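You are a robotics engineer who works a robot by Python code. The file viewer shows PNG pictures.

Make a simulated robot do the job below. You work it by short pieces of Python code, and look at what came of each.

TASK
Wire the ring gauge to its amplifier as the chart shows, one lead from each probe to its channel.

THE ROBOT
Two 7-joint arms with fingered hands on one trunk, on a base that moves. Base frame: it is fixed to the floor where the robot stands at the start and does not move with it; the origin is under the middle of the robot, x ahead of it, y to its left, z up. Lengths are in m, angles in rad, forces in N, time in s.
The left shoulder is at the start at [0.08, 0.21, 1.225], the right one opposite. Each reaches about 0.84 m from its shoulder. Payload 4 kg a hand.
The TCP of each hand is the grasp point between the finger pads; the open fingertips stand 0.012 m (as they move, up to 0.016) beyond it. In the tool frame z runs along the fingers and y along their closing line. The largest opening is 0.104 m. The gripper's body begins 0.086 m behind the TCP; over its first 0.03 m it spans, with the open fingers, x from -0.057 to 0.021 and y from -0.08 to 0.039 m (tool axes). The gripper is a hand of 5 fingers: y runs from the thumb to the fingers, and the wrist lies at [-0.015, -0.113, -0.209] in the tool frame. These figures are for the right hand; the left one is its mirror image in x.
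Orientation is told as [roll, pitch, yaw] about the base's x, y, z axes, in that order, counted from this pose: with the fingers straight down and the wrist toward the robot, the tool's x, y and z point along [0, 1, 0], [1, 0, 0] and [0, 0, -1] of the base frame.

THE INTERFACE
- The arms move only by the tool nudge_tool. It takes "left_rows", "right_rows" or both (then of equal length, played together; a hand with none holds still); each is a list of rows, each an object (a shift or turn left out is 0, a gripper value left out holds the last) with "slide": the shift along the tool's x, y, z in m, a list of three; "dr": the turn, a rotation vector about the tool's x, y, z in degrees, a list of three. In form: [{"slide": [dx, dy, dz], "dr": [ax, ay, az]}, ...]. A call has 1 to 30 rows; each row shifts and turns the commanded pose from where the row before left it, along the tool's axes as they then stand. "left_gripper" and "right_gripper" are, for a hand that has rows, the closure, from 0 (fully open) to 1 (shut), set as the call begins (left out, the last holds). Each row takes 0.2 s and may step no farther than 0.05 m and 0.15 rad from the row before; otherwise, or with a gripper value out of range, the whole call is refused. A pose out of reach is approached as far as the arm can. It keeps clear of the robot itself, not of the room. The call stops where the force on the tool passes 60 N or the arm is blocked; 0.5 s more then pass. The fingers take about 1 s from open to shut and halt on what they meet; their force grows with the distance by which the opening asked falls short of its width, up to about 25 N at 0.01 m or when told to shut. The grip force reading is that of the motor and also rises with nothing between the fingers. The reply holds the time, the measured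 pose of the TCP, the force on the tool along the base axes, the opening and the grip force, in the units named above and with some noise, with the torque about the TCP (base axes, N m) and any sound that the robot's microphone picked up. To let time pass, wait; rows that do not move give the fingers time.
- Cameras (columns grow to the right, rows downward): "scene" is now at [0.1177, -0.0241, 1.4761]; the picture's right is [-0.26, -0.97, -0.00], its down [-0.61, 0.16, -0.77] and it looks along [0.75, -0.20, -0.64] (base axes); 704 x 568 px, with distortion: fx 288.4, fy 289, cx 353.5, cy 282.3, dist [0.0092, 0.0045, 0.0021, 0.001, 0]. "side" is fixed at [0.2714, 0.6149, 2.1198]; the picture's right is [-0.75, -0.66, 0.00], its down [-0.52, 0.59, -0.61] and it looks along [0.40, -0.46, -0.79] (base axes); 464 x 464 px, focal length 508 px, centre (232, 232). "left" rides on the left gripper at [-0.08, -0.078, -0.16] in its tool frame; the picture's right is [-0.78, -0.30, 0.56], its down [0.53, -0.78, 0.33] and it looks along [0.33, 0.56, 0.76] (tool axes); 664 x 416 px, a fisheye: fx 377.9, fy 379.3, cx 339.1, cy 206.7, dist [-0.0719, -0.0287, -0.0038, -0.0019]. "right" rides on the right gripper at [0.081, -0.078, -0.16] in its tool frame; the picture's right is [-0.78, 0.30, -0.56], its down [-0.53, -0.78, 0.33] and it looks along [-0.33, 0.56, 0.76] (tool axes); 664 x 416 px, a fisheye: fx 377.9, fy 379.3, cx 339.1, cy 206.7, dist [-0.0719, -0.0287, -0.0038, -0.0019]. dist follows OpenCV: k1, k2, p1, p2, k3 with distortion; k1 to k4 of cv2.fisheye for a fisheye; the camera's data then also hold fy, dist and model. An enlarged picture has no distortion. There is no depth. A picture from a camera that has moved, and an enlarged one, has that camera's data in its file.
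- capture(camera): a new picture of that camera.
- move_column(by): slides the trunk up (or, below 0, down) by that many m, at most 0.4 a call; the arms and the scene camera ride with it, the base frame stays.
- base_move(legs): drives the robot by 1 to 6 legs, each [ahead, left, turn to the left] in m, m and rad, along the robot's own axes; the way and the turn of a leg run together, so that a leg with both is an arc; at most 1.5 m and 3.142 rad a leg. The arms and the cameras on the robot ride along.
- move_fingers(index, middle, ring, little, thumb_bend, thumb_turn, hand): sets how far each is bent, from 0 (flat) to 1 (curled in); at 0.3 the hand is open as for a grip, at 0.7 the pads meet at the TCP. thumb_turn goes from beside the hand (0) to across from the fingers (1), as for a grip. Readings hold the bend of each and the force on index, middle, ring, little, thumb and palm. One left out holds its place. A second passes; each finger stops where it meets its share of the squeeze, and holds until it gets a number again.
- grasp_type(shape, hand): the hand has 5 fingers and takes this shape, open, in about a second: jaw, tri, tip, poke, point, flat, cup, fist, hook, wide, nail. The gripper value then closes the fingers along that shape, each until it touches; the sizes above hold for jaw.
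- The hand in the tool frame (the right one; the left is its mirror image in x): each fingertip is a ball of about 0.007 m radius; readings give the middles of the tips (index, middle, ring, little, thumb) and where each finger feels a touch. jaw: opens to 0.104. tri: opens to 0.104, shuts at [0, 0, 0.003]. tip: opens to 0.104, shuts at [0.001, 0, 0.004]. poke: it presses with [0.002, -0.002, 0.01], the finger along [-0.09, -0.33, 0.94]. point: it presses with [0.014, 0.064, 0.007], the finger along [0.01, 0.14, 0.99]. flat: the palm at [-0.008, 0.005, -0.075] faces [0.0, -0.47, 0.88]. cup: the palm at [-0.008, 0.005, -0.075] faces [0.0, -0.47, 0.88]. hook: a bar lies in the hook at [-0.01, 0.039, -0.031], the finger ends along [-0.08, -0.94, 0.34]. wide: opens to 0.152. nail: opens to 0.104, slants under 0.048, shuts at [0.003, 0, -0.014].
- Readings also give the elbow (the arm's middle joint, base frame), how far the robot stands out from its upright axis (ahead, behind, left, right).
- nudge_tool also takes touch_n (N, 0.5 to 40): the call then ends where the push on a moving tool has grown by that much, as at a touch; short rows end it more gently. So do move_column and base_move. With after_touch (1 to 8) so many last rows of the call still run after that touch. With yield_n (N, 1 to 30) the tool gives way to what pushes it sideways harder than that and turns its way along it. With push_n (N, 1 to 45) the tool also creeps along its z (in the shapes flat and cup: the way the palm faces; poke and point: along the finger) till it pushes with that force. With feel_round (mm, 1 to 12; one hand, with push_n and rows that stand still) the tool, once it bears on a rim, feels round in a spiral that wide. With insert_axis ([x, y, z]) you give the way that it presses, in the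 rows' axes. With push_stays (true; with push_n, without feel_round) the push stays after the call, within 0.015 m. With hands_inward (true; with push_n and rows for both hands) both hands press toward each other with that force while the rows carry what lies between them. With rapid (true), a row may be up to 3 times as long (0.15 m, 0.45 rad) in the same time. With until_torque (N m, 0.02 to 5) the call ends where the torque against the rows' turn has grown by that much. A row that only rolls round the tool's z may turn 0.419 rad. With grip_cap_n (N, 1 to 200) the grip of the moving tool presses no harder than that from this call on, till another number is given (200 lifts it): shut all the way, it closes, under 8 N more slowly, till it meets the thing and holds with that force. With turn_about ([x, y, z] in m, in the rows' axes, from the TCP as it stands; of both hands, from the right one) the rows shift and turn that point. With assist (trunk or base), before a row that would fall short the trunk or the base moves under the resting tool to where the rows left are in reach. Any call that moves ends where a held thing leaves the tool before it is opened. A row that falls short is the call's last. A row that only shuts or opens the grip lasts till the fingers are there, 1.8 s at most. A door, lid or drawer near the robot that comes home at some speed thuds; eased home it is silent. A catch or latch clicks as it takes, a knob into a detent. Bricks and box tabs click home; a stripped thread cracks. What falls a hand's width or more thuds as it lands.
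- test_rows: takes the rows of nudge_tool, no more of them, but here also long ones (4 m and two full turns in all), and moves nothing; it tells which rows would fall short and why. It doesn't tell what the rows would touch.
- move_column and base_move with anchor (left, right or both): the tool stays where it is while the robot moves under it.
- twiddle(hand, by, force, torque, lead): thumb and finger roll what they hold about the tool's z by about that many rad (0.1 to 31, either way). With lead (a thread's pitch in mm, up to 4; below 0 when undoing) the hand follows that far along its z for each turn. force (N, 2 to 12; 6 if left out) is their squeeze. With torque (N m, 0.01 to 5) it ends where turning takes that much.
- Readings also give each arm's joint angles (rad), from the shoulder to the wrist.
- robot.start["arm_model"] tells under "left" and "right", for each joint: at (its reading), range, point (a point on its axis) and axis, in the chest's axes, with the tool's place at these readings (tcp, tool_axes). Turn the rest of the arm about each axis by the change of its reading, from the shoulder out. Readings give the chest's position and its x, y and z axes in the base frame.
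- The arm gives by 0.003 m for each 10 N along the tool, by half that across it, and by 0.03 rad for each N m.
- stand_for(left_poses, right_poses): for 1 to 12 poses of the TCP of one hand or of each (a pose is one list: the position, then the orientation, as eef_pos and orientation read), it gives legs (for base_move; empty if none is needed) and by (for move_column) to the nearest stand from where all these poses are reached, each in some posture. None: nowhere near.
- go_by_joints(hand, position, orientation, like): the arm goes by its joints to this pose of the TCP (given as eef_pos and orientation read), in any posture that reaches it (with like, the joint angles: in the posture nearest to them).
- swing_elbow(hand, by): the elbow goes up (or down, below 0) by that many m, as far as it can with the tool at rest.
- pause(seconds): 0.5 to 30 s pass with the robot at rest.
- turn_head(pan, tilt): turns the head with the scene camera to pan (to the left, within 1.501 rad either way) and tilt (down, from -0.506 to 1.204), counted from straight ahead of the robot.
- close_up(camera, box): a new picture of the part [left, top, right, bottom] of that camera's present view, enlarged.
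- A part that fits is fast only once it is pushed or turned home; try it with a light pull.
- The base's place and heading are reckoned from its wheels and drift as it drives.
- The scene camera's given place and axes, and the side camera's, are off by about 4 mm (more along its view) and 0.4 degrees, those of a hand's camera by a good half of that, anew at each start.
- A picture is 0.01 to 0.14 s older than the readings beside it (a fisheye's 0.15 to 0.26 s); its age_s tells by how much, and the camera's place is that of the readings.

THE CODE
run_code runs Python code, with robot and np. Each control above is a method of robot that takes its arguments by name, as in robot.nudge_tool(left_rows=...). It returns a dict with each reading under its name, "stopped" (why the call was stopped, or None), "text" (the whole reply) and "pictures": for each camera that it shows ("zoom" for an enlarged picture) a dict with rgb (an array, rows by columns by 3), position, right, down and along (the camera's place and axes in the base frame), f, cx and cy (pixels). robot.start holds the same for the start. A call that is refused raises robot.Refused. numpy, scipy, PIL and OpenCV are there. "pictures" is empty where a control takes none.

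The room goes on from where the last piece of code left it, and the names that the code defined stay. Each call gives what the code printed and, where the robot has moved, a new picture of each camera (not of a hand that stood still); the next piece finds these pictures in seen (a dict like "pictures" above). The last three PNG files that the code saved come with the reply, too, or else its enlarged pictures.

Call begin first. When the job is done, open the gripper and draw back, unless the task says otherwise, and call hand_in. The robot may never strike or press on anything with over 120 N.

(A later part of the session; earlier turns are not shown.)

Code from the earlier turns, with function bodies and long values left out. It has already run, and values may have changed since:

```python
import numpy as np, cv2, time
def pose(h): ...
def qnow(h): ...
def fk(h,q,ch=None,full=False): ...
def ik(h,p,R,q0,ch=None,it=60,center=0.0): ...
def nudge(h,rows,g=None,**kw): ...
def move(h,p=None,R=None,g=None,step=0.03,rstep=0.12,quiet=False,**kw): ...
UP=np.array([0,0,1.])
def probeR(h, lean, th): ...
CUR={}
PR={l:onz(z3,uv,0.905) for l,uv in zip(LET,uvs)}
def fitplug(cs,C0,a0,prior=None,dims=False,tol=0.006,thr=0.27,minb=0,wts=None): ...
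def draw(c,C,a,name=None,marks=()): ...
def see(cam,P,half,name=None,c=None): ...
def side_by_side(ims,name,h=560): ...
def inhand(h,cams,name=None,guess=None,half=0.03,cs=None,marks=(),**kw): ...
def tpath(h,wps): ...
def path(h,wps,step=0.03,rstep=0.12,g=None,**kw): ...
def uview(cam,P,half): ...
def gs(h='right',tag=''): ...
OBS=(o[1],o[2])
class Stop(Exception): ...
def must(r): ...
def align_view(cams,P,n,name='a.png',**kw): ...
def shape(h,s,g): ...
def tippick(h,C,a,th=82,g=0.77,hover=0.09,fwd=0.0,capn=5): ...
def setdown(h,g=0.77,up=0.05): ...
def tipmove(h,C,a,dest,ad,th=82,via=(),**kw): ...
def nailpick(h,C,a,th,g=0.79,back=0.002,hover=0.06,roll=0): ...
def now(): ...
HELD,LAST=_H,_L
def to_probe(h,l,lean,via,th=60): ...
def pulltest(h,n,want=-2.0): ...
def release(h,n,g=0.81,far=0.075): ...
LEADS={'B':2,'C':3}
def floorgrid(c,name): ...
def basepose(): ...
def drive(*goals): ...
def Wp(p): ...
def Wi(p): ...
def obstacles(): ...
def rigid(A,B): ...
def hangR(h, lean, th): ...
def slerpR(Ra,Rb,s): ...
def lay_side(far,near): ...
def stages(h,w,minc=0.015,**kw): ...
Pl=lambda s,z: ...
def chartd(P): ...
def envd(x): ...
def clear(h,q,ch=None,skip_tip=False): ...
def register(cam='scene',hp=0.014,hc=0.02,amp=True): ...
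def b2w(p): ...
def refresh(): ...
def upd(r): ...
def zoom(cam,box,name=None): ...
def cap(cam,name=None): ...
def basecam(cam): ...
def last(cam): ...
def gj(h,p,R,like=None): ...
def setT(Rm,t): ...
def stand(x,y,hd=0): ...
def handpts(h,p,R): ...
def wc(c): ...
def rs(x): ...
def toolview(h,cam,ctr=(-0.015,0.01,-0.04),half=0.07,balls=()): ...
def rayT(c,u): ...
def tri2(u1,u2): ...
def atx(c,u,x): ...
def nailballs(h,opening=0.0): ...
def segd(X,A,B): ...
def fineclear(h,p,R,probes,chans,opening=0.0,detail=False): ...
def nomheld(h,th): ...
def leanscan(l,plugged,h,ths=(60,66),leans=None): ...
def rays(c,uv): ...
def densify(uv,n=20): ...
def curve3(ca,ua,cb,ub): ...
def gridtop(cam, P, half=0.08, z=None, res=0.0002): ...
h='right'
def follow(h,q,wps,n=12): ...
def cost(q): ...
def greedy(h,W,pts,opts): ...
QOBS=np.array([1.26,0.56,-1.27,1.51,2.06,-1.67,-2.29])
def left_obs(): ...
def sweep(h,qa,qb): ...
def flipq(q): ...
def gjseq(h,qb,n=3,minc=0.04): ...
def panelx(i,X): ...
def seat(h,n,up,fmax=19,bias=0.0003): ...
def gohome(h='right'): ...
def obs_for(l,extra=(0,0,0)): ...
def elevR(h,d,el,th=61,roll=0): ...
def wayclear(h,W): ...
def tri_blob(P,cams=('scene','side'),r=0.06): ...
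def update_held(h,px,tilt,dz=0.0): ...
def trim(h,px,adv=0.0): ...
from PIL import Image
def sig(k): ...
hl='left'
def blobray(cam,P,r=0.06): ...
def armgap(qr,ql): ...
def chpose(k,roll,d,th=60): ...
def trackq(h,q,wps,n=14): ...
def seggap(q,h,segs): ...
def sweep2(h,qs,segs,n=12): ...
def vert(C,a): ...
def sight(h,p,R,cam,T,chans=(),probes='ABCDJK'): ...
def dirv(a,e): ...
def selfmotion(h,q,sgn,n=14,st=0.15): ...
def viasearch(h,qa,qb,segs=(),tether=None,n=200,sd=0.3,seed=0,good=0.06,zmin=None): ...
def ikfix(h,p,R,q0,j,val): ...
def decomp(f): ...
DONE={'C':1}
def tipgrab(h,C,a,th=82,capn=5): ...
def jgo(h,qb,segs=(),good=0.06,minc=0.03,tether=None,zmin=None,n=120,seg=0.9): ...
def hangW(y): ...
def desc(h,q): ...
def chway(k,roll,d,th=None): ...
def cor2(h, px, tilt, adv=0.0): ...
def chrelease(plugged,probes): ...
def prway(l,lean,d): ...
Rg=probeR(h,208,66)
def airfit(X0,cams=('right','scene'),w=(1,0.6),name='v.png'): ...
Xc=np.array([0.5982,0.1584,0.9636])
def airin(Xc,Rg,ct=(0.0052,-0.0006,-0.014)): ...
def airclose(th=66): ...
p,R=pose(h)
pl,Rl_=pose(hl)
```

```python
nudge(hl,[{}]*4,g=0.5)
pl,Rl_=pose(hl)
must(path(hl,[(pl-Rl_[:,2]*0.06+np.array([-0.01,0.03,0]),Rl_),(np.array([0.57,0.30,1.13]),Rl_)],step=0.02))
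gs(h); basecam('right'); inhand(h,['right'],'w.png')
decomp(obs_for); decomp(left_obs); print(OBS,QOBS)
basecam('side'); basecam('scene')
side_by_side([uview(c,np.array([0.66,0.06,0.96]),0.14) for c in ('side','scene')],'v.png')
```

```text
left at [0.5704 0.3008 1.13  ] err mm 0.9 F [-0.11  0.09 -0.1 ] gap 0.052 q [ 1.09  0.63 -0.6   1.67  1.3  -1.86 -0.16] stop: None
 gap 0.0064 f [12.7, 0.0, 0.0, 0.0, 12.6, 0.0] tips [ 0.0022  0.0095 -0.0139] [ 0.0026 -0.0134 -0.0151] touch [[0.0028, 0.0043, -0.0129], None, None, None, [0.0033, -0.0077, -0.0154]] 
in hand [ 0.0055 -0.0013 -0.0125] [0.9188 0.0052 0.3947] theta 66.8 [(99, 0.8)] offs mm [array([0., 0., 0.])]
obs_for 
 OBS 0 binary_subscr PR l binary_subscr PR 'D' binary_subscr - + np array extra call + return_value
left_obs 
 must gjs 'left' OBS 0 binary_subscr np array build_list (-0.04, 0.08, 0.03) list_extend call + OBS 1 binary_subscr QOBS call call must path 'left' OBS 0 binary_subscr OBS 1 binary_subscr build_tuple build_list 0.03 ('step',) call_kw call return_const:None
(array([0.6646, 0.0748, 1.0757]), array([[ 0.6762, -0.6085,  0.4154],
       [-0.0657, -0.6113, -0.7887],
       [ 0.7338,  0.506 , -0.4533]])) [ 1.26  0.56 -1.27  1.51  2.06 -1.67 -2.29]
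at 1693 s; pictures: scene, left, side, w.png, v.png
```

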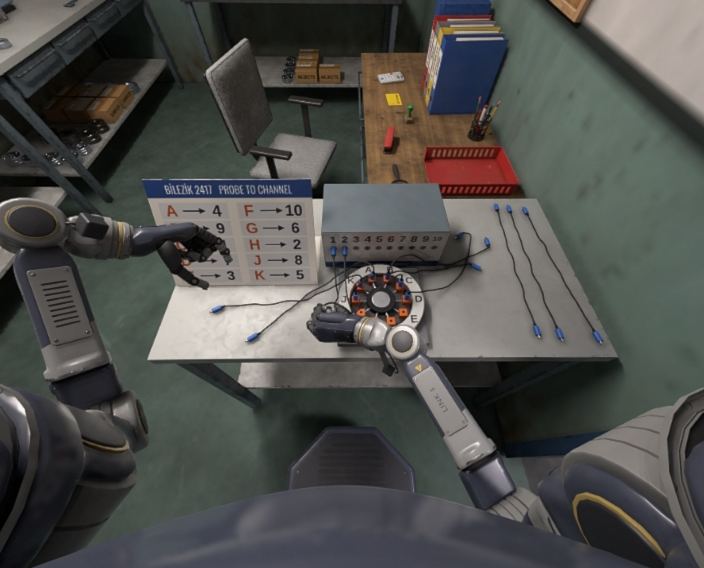

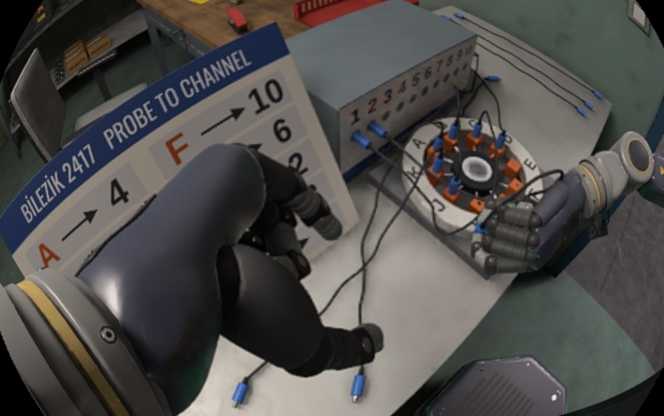

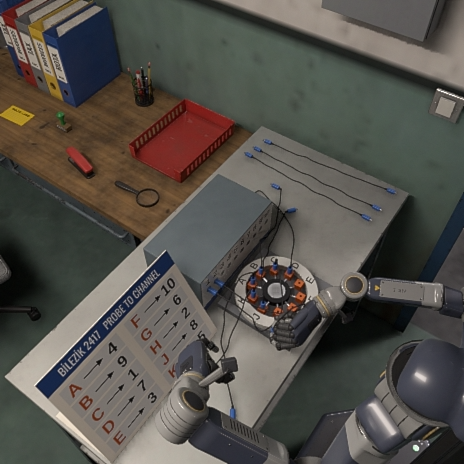

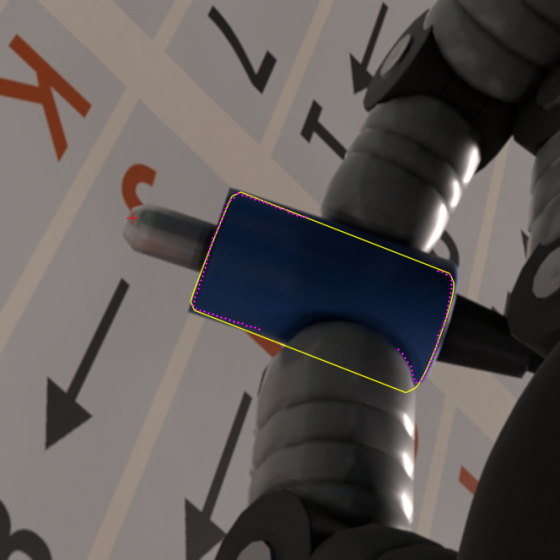

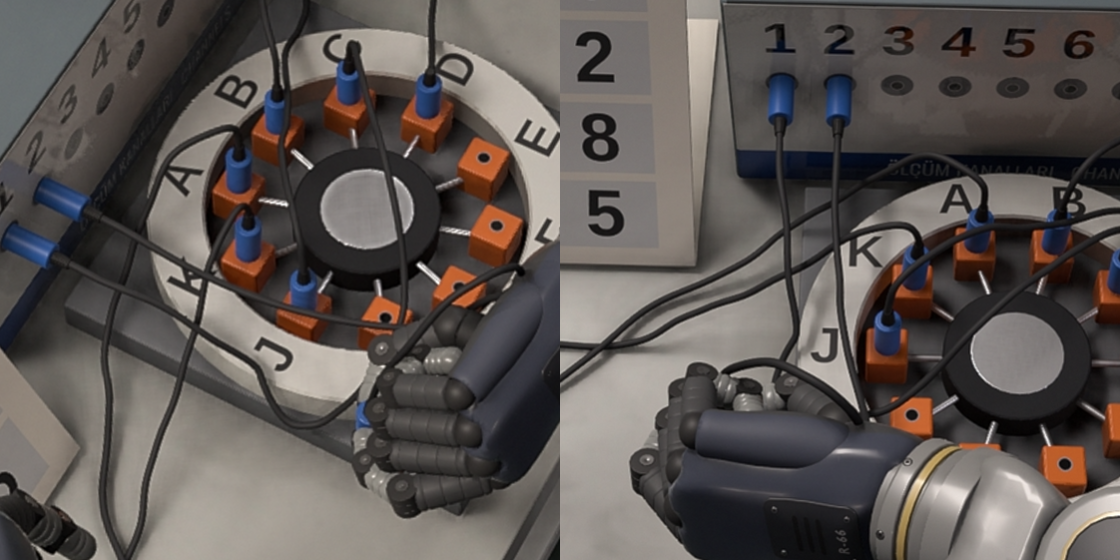

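```python
basecam('left'); basecam('right')
Pq=np.array([0.57,0.04,1.0])
side_by_side([uview(c,Pq,0.085) for c in ('left','side','scene')],'v.png')
Image.fromarray(CUR['right']['rgb']).resize((1328,832),Image.LANCZOS).save('w.png')
```

```text
at 1693 s; pictures: v.png, w.png
```

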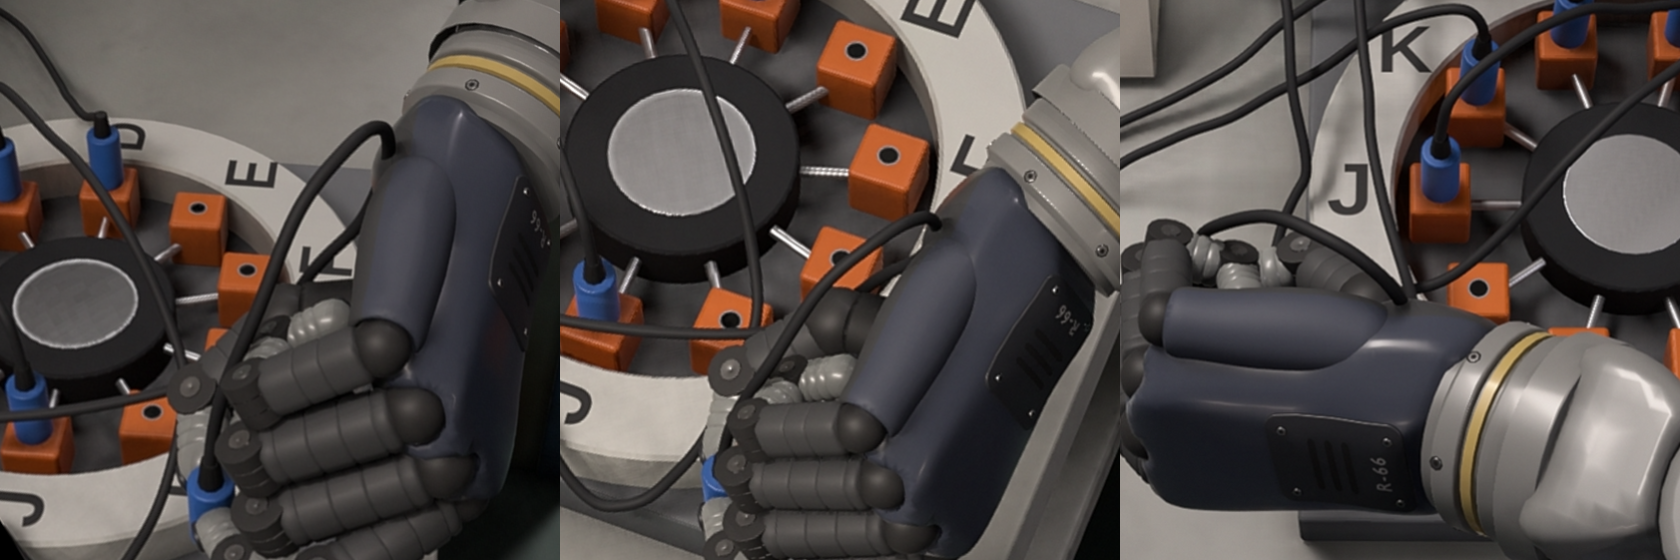

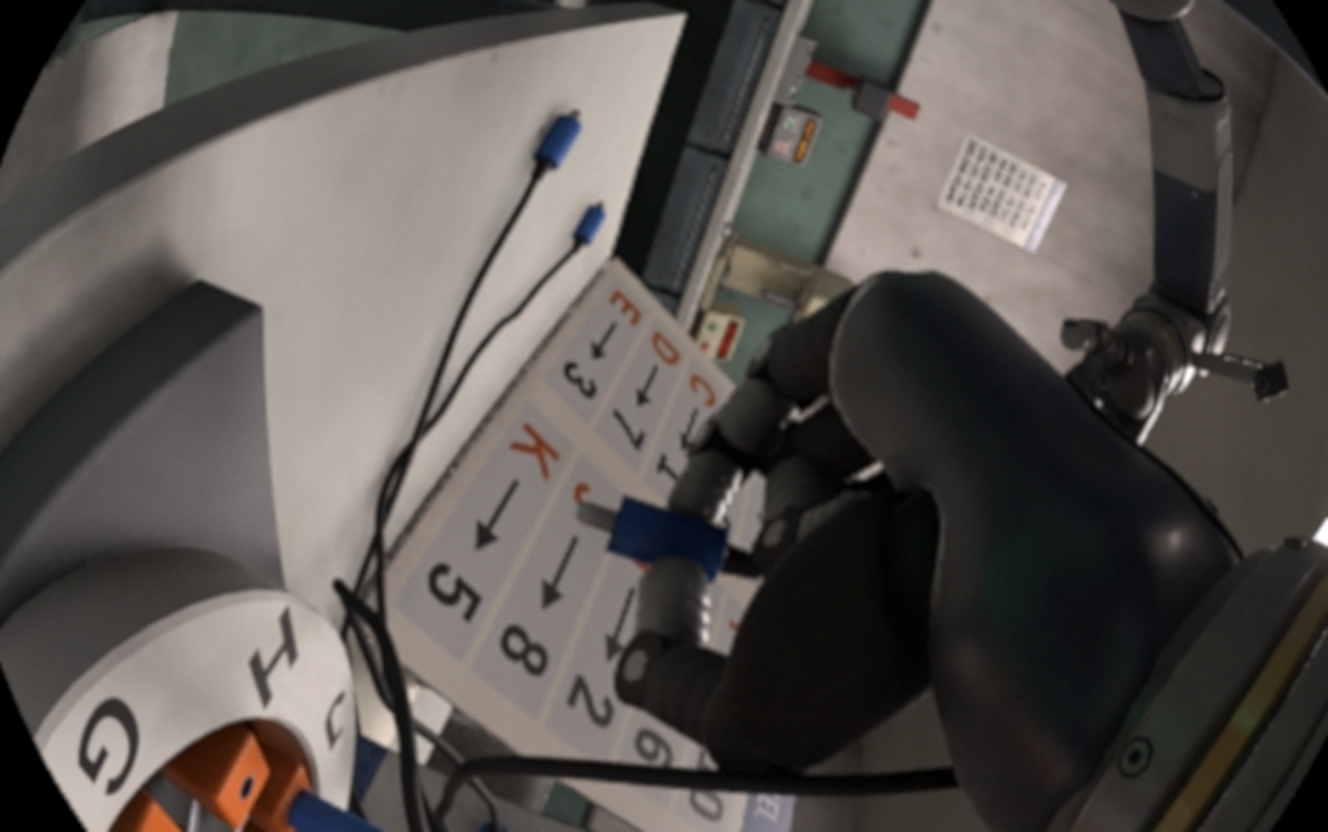

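```python
def jgo(h,qb,segs=(),good=0.06,minc=0.03,tether=None,zmin=None,n=120,seg=0.9):
    for it in range(5):
        qa=qnow(h); v,s=viasearch(h,qa,qb,segs,tether,n=n,good=good,zmin=zmin)
        S=sweep2(h,[qa,v,qb],list(segs)); print('via',np.round(v,2),'%.3f'%s,S)
        if min(min(x[0][0],x[1]) for x in S)<minc: raise Stop('way not clear')
        Q=[]
        for a,b in ((qa,v),(v,qb)):
            k=max(1,int(np.ceil(np.abs(b-a).max()/seg))); Q+=[a+(b-a)*t for t in np.linspace(0,1,k+1)[1:]]
        for i,q in enumerate(Q):
            if np.abs(qnow(h)-(Q[i-1] if i else qa)).max()>0.3:
                S=sweep2(h,[qnow(h),q],list(segs))[0]; print('  off plan',S)
                if min(S[0][0],S[1])<minc or (S[2] is not None and S[2]<0.01): break
            must(gj(h,*fk(h,q),q))
        else: return
    raise Stop('jgo gave up')
shape(hl,'nail',0.95)
Po=obs_for('H',(0,0.03,0.0)); print(Po, Po+OBS[1]@np.array([-0.08,-0.078,-0.16]))
qo,e=ik(hl,Po+np.array([-0.02,0.05,0.03]),OBS[1],QOBS); print(qo,e,armgap(qnow(h),qo))
jgo(hl,qo,good=0.05)
```

```text
[0.6113 0.2278 1.0757] [0.5382 0.407  1.0501]
[ 1.1306  0.8386 -1.1166  1.0504  2.2226 -1.9178 -2.4692] 2.145457919003281e-05 0.205
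via [ 1.11  0.73 -0.86  1.36  1.76 -1.89 -1.31] 0.050 [((0.196, 'chart', 3), np.float64(0.198), None), ((0.168, 'chart', 9), np.float64(0.197), None)]
left gj [0.5625 0.2892 1.1129] q [ 1.27  0.82 -1.03  1.52  1.72 -1.7  -0.74] elbow [0.262 0.426 1.148] stop None
  off plan ((0.198, 'chart', 3), np.float64(0.198), None)
left gj [0.5645 0.2793 1.1014] q [ 1.16  0.77 -0.95  1.37  1.82 -1.84 -1.32] elbow [0.283 0.412 1.137] stop None
left gj [0.5741 0.2756 1.0979] q [ 1.12  0.78 -0.98  1.21  1.99 -1.91 -1.89] elbow [0.294 0.416 1.143] stop None
left gj [0.591  0.2765 1.1038] q [ 1.17  0.88 -1.22  1.06  2.3  -1.88 -2.5 ] elbow [0.288 0.441 1.165] stop None
at 1702 s; pictures: scene, left, side
```

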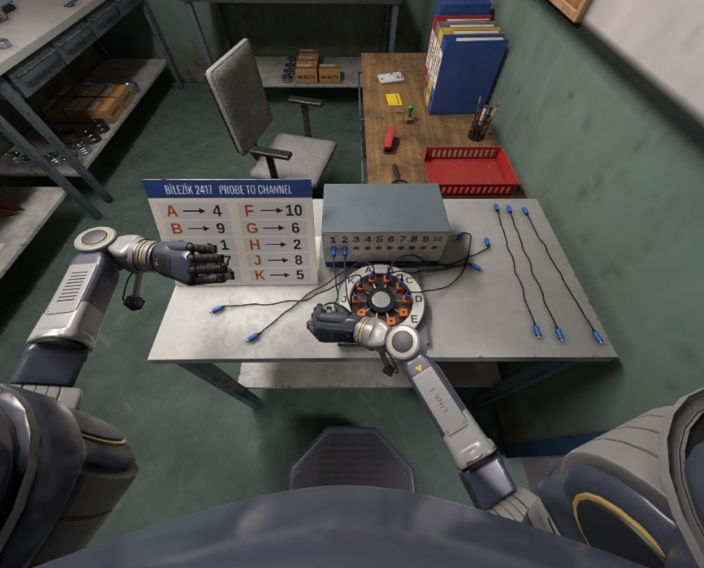

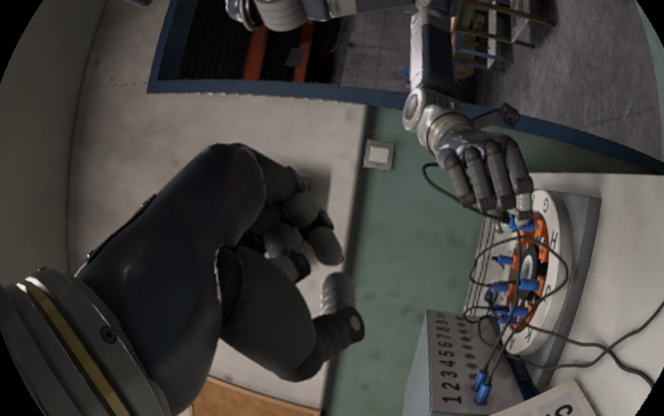

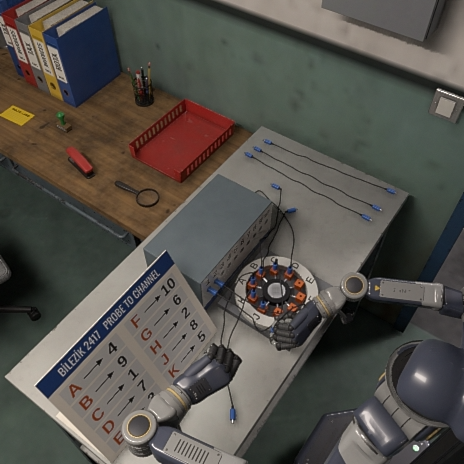

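```python
pH,RH=prway('H',205,0.012)
W=[(np.array([0.555,0.07,0.965]),RH),(pH+np.array([-0.065,-0.015,0.012]),RH),(pH+np.array([-0.04,-0.012,0.0]),RH),(pH,RH)]
print(tpath(h,W+[prway('H',205,-0.012)]),[fineclear(h,*w,'ABCDJK',[1,2]) for w in W])
must(path(h,W,step=0.008,touch_n=3)); move(h,pH,RH); gs(h)
must(path(hl,[(obs_for('H',(0.02,0.0,-0.02)),OBS[1])],step=0.02))
basecam('left'); basecam('right'); basecam('side')
side_by_side([uview(c,PR['H']+UP*0.03,0.06) for c in ('left','right','side')],'v.png')
align_view(['right','left'],PR['H'],UP)
```

```text
every row is in reach [(0.073, 'ring', 4), (0.043, 'ring', 4), (0.0282, 'ring', 0), (0.0272, 'ring', 0)]
right at [0.6324 0.0234 0.9299] err mm 1.8 F [-0.3  -0.03 -0.9 ] gap 0.0064 q [-0.31 -0.11  0.19  1.48 -1.81  0.9   0.26] stop: None
right at [0.6346 0.0248 0.9292] err mm 1.2 deg 0.2 F [ 0.68 -0.94 -0.5 ] stop: None
 gap 0.0064 f [12.6, 0.0, 0.0, 0.0, 12.7, 0.0] tips [ 0.0022  0.0095 -0.0139] [ 0.0018 -0.0129 -0.0149] touch [[0.0031, 0.0044, -0.0133], None, None, None, [0.0031, -0.0082, -0.0153]] 
left at [0.6305 0.1973 1.0556] err mm 1.0 F [0.59 0.15 0.7 ] gap 0.0049 q [ 0.96  0.8  -1.23  0.99  2.23 -1.7  -2.59] stop: None
panel width 641 20 px/mm; e [array([ 0.7609, -0.6489,  0.    ]), array([-0.9845, -0.1752,  0.    ])]
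at 1713 s; pictures: scene, right, left, side, v.png, a.png
```

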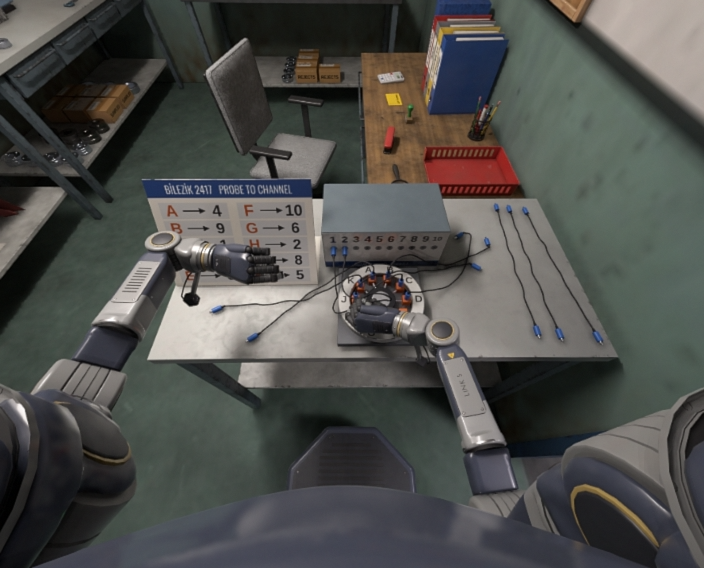

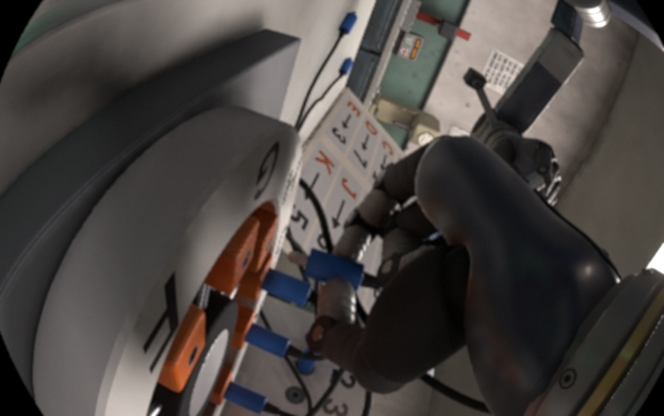

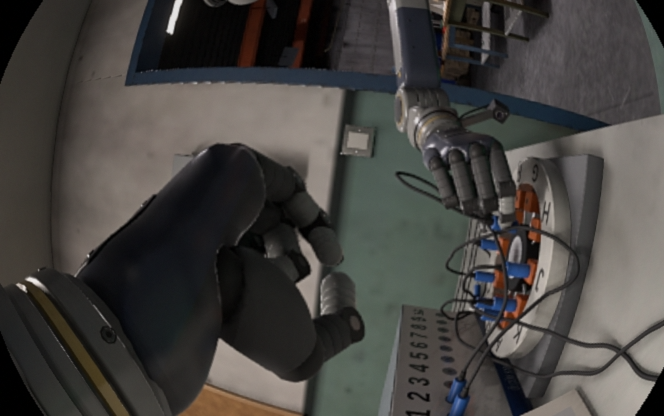

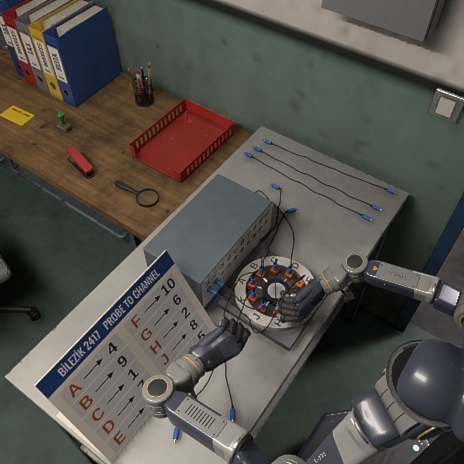

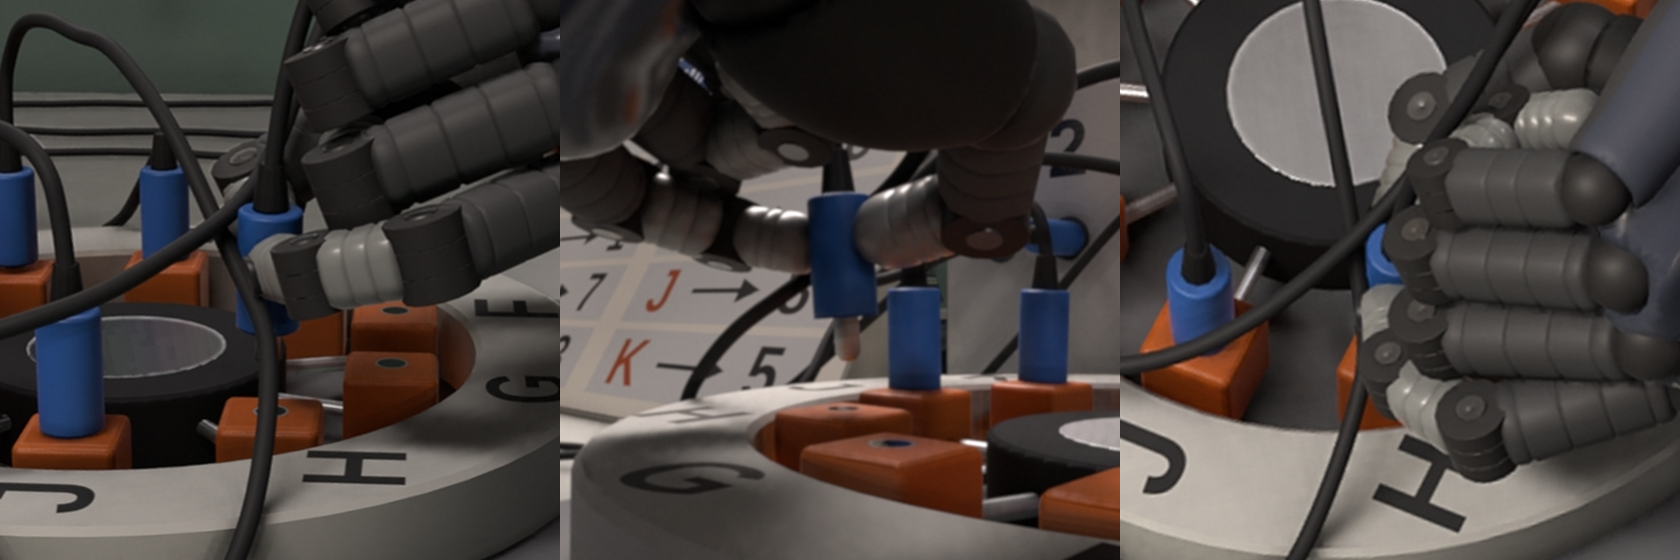

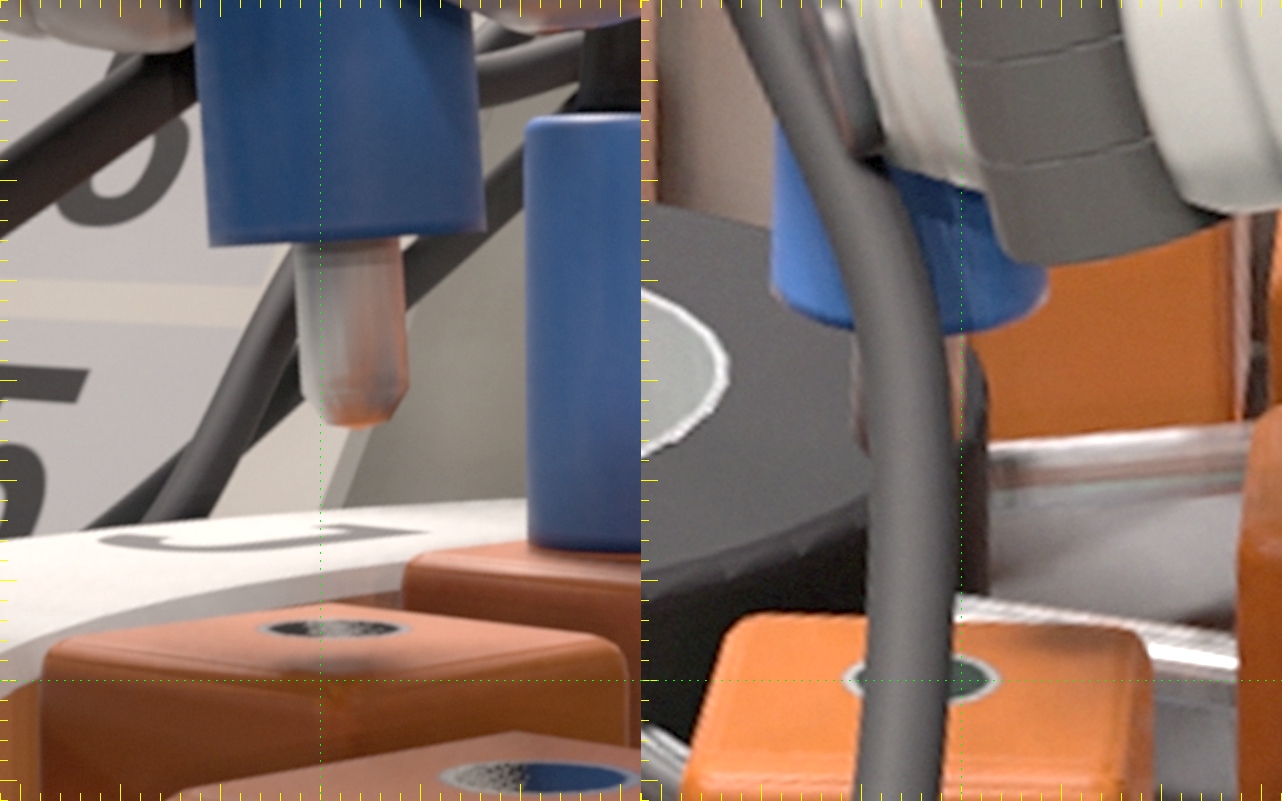

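```python
cor2(h,[21,-14],(3.6,-1.4),adv=0.004)
basecam('left'); basecam('right')
align_view(['right','left'],PR['H'],UP)
```

```text
shift mm [-0.05 -0.61 -4.07] turn [ 3.2  2.  -0. ]
panel width 641 20 px/mm; e [array([ 0.7609, -0.6489,  0.    ]), array([-0.9845, -0.1752,  0.    ])]
at 1714 s; pictures: scene, right, side, a.png
```

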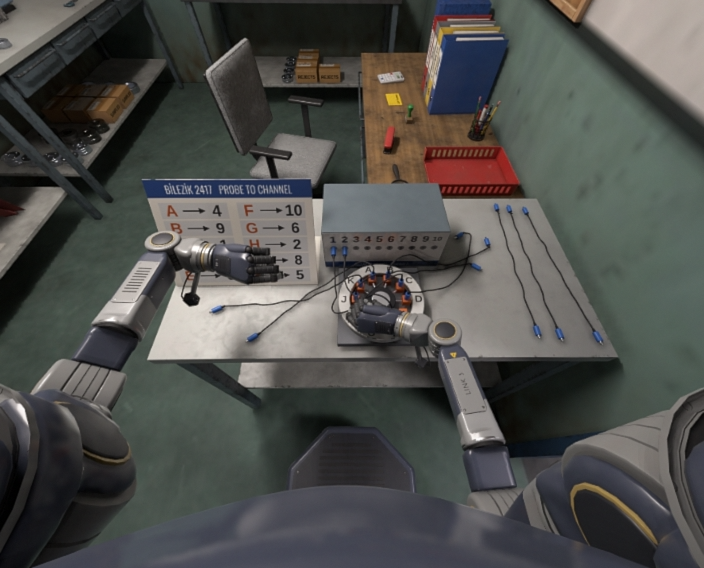

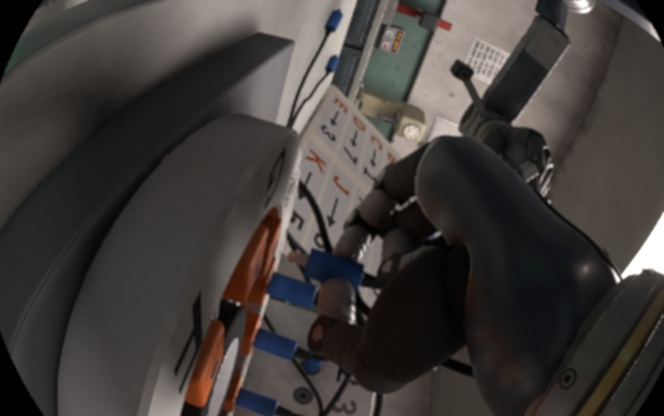

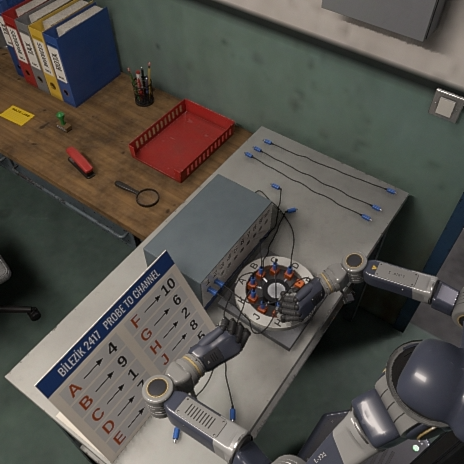

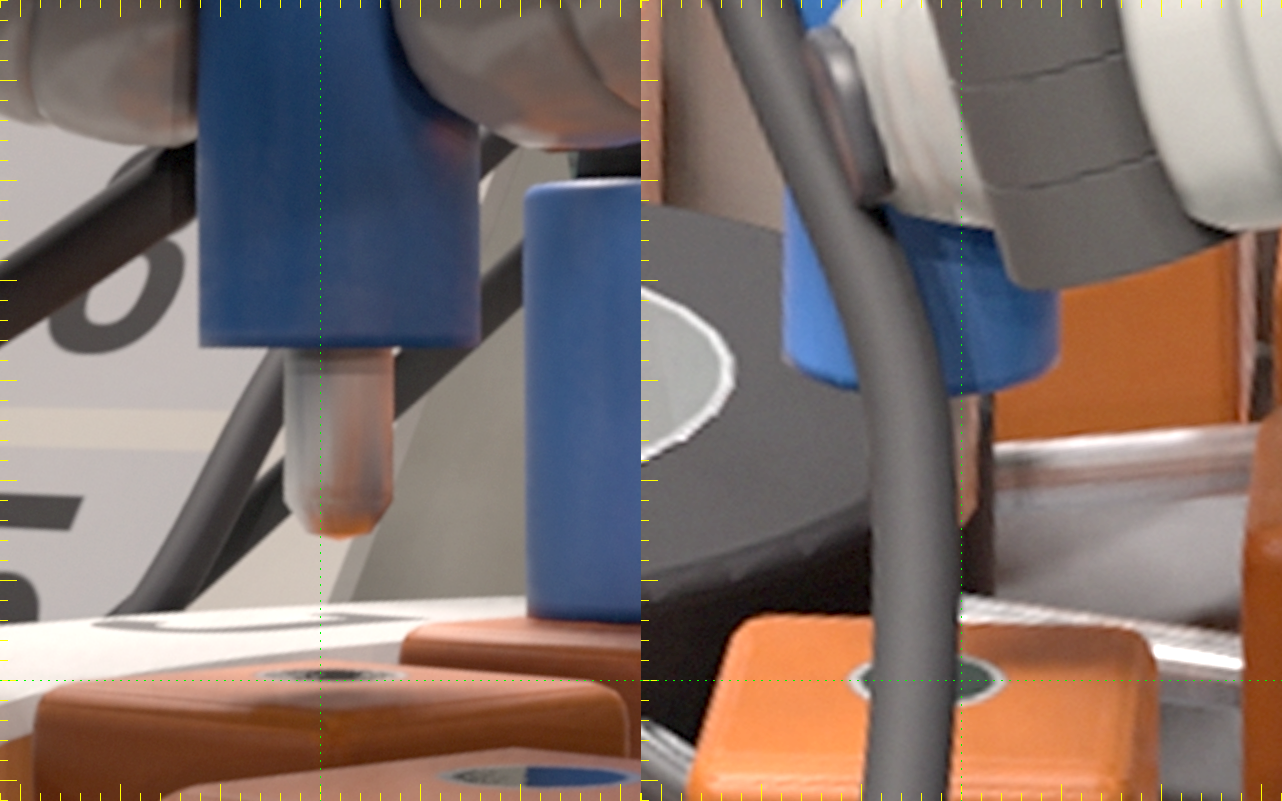

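```python
cor2(h,[9,-6],(0,-0.3))
ok=seat(h,UP,0.0068)
basecam('left'); basecam('right')
align_view(['right','left'],PR['H'],UP); gs(h)
if ok: pulltest(h,UP)
```

```text
shift mm [-0.26  0.39 -0.08] turn [-0.3  0.3  0. ]
  depth 0.9 push 3.0 side 0.6 (thumb 0.6) grip [13.2, 12.6] 
  depth 3.6 push 4.7 side 0.8 (thumb 0.8) grip [19.6, 18.6] 
  depth 4.0 push 6.2 side 1.6 (thumb 1.6) grip [20.0, 18.5] 
  depth 5.6 push 8.1 side 2.0 (thumb 2.0) grip [20.4, 18.7] 
  depth 5.9 push 9.3 side 2.1 (thumb 2.0) grip [20.7, 19.0] 
   HEARD snap
  depth 8.7 push 8.0 side 2.1 (thumb 2.1) grip [20.7, 18.9] 
  depth 10.8 push 9.8 side 2.0 (thumb 1.9) grip [20.7, 19.1] 
  depth 11.3 push 13.8 side 1.4 (thumb 1.4) grip [20.8, 19.3] 
snap True
panel width 641 20 px/mm; e [array([ 0.7587, -0.6514,  0.    ]), array([-0.9843, -0.1765,  0.    ])]
 gap 0.0065 f [20.5, 0.1, 0.0, 0.1, 20.1, 0.1] tips [ 0.0031  0.0094 -0.0139] [ 0.0004 -0.0139 -0.0155] touch [[0.0026, 0.0056, -0.0142], None, None, None, [0.0008, -0.008, -0.0152]] 
pull -2.9 N after 2.6 mm
at 1730 s; pictures: scene, right, side, a.png
```

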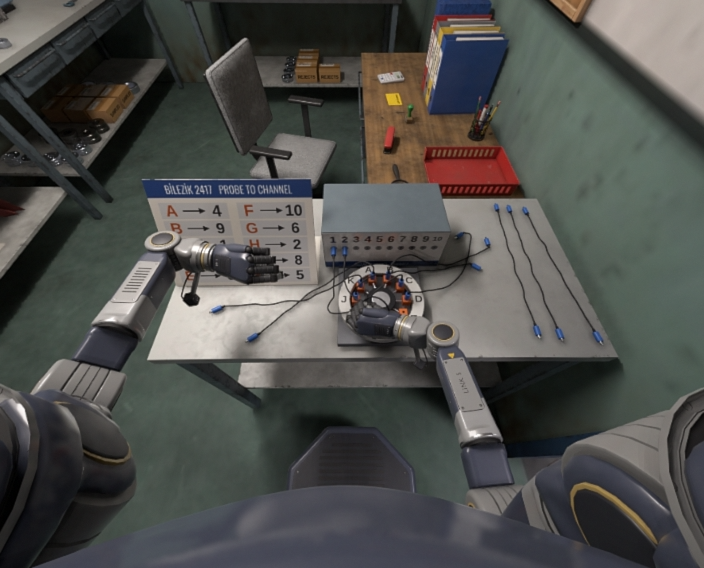

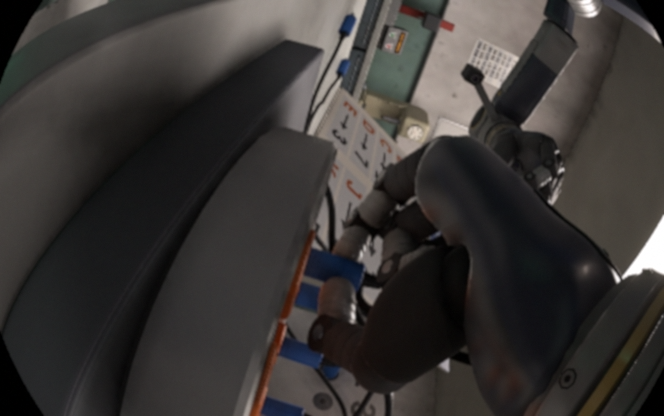

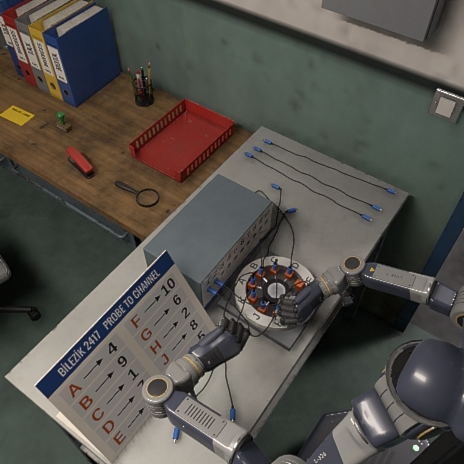

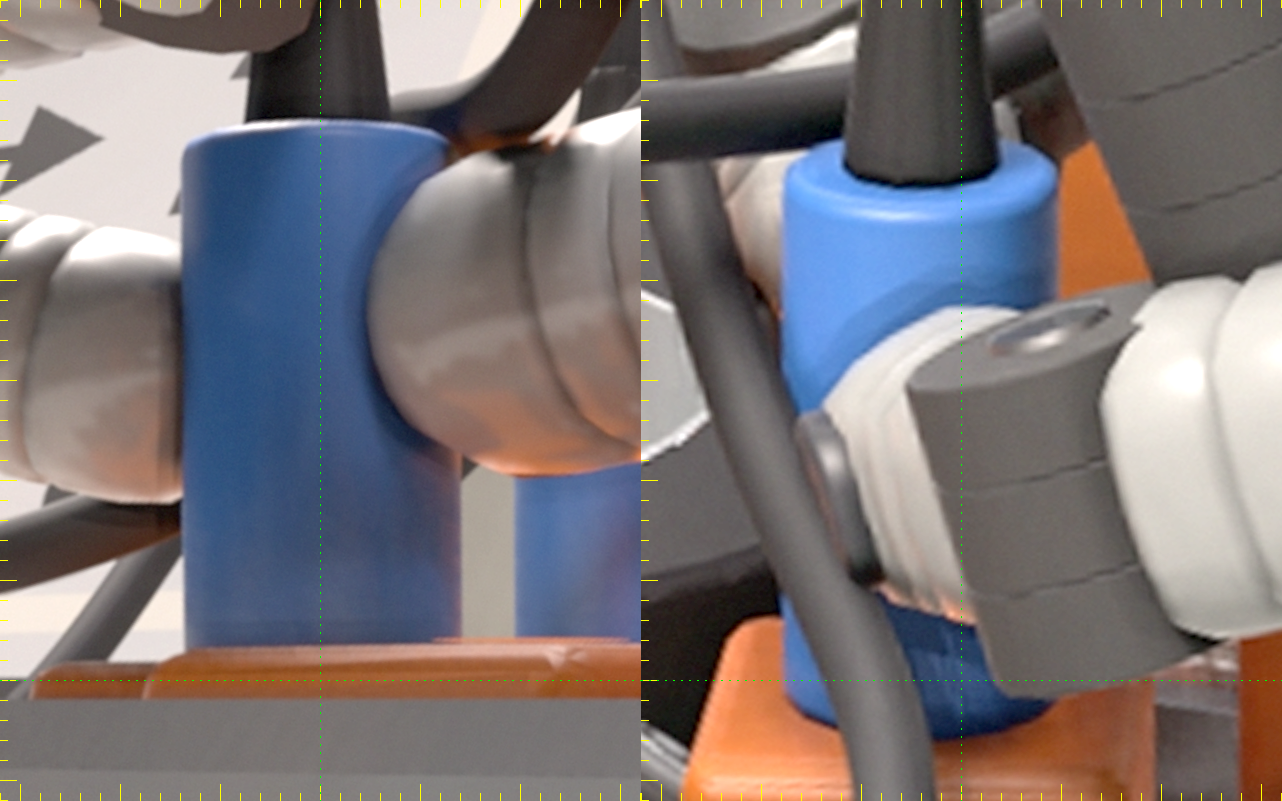

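```python
release(h,UP)
DONE['H']=2; LEADS['H']=5
p,R=pose(h)
print(tpath(h,[(np.array([0.56,-0.15,1.04]),R)]))
basecam('side'); basecam('scene'); basecam('left')
side_by_side([uview(c,np.array([0.66,0.0,0.95]),0.14) for c in ('side','scene','left')],'v.png')
```

```text
right at [ 0.585  -0.0028  0.9781] err mm 25.6 F [ 0.92  0.98 -1.1 ] gap 0.0199 q [-0.28 -0.3   0.22  1.76 -1.79  0.99  0.39] stop: stopped in row 12 (right hand): the force on the tool changed by as much as was asked; the commanded pose now lies on the row's line, as far along as the tool got
Traceback (most recent call last):
  File "code296", line 1, in <module>
    release(h,UP)
    ~~~~~~~^^^^^^
Stop: stopped in row 12 (right hand): the force on the tool changed by as much as was asked; the commanded pose now lies on the row's line, as far along as the tool got
at 1735 s; pictures: scene, right, side
```

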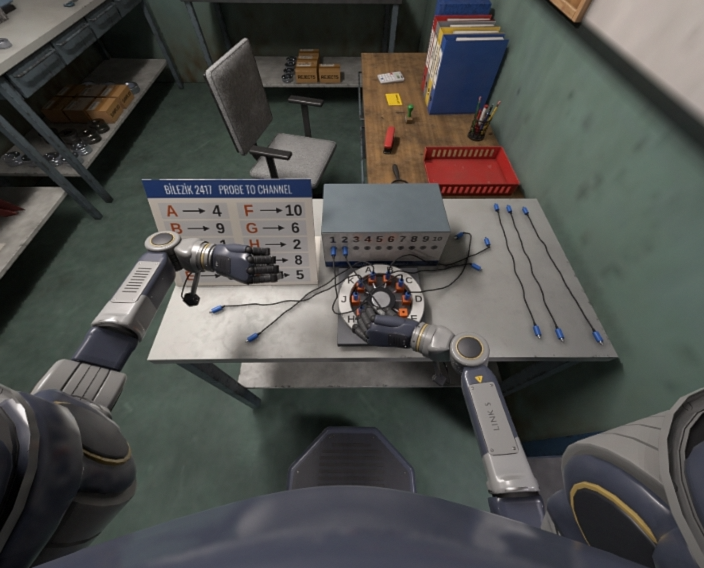

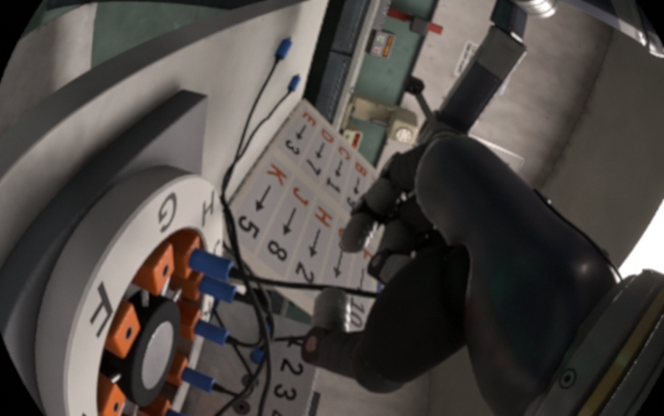

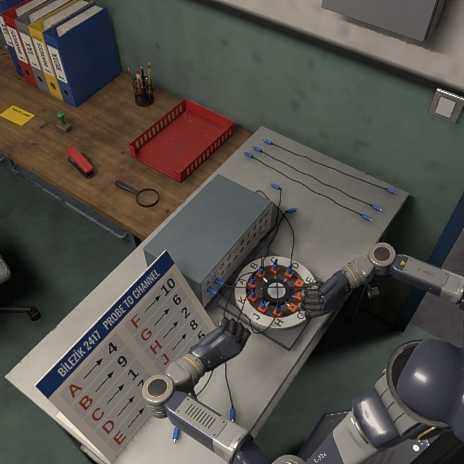

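```python
DONE['H']=2; LEADS['H']=5
gs(h)
basecam('side'); basecam('scene'); basecam('left')
side_by_side([uview(c,np.array([0.59,-0.01,0.99]),0.085) for c in ('side','scene','left')],'v.png')
```

```text
gap 0.0199 f [0.0, 0.0, 0.1, 0.1, 0.0, 0.0] tips [ 0.003   0.0182 -0.013 ] [ 0.0028 -0.0178 -0.0161] touch None stopped in row 12 (right hand): the force on the tool changed by as much as was asked; the commanded pose now lies on the row's line, as far along as the tool got
at 1735 s; pictures: v.png
```

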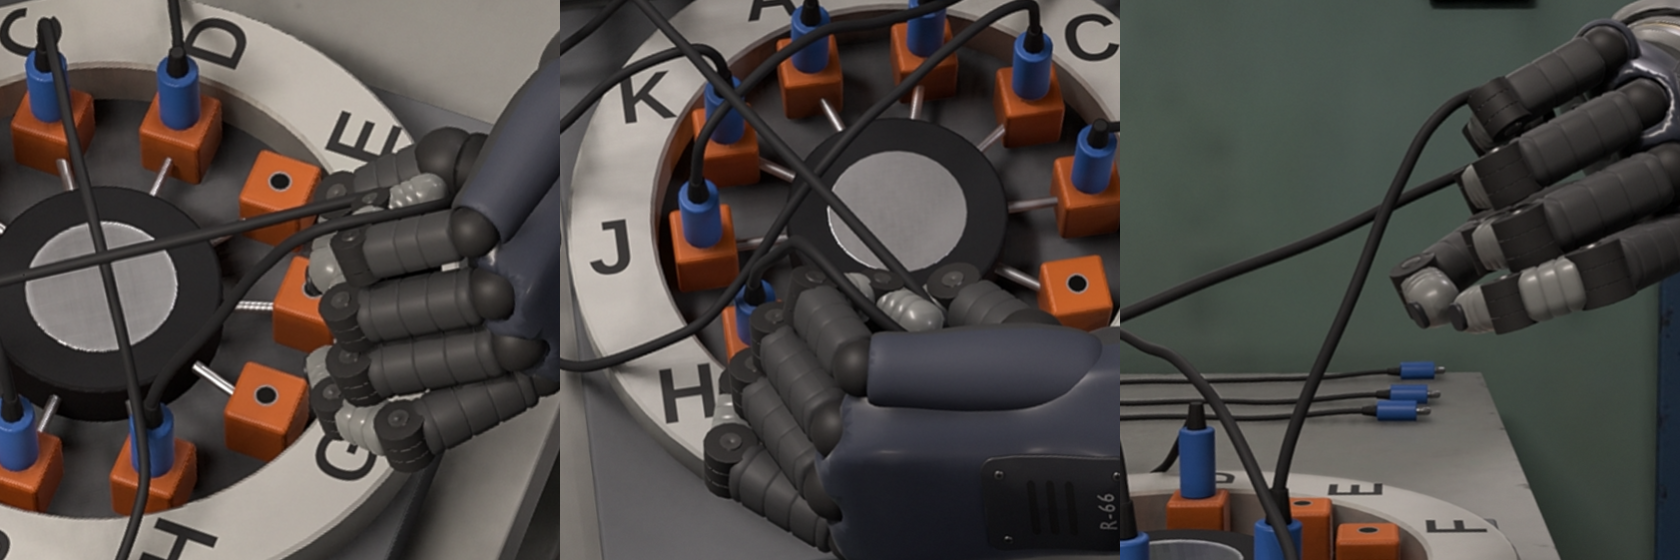

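```python
must(path(hl,[(np.array([0.56,0.36,1.12]),OBS[1])],step=0.03))
p,R=pose(h); Rn=probeR(h,200,66)
W=[(p+np.array([0.02,0.03,-0.003]),R),(np.array([0.605,0.11,0.975]),Rn),(np.array([0.60,0.16,0.92]),Rn)]
print(tpath(h,W),[fineclear(h,*w,'ABCDHJK',[1,2],0.02) for w in W])
must(path(h,W,step=0.008,touch_n=3))
basecam('side'); basecam('scene'); basecam('left')
side_by_side([uview(c,np.array([0.62,0.09,0.95]),0.12) for c in ('side','scene','left')],'v.png')
```

```text
left at [0.5599 0.3597 1.1195] err mm 0.6 F [-0.16 -0.52 -0.2 ] gap 0.0049 q [ 1.26  1.11 -1.48  0.87  2.55 -2.02 -2.68] stop: None
every row is in reach [(0.0444, 'H', 4), (0.0614, 'H', 4), (0.0366, 'table', 5)]
right at [0.5994 0.1599 0.92  ] err mm 0.6 F [-0.23  0.38 -0.5 ] gap 0.0199 q [-0.52 -0.02 -0.17  1.38 -2.01  0.28  0.62] stop: None
at 1746 s; pictures: scene, right, left, side, v.png
```

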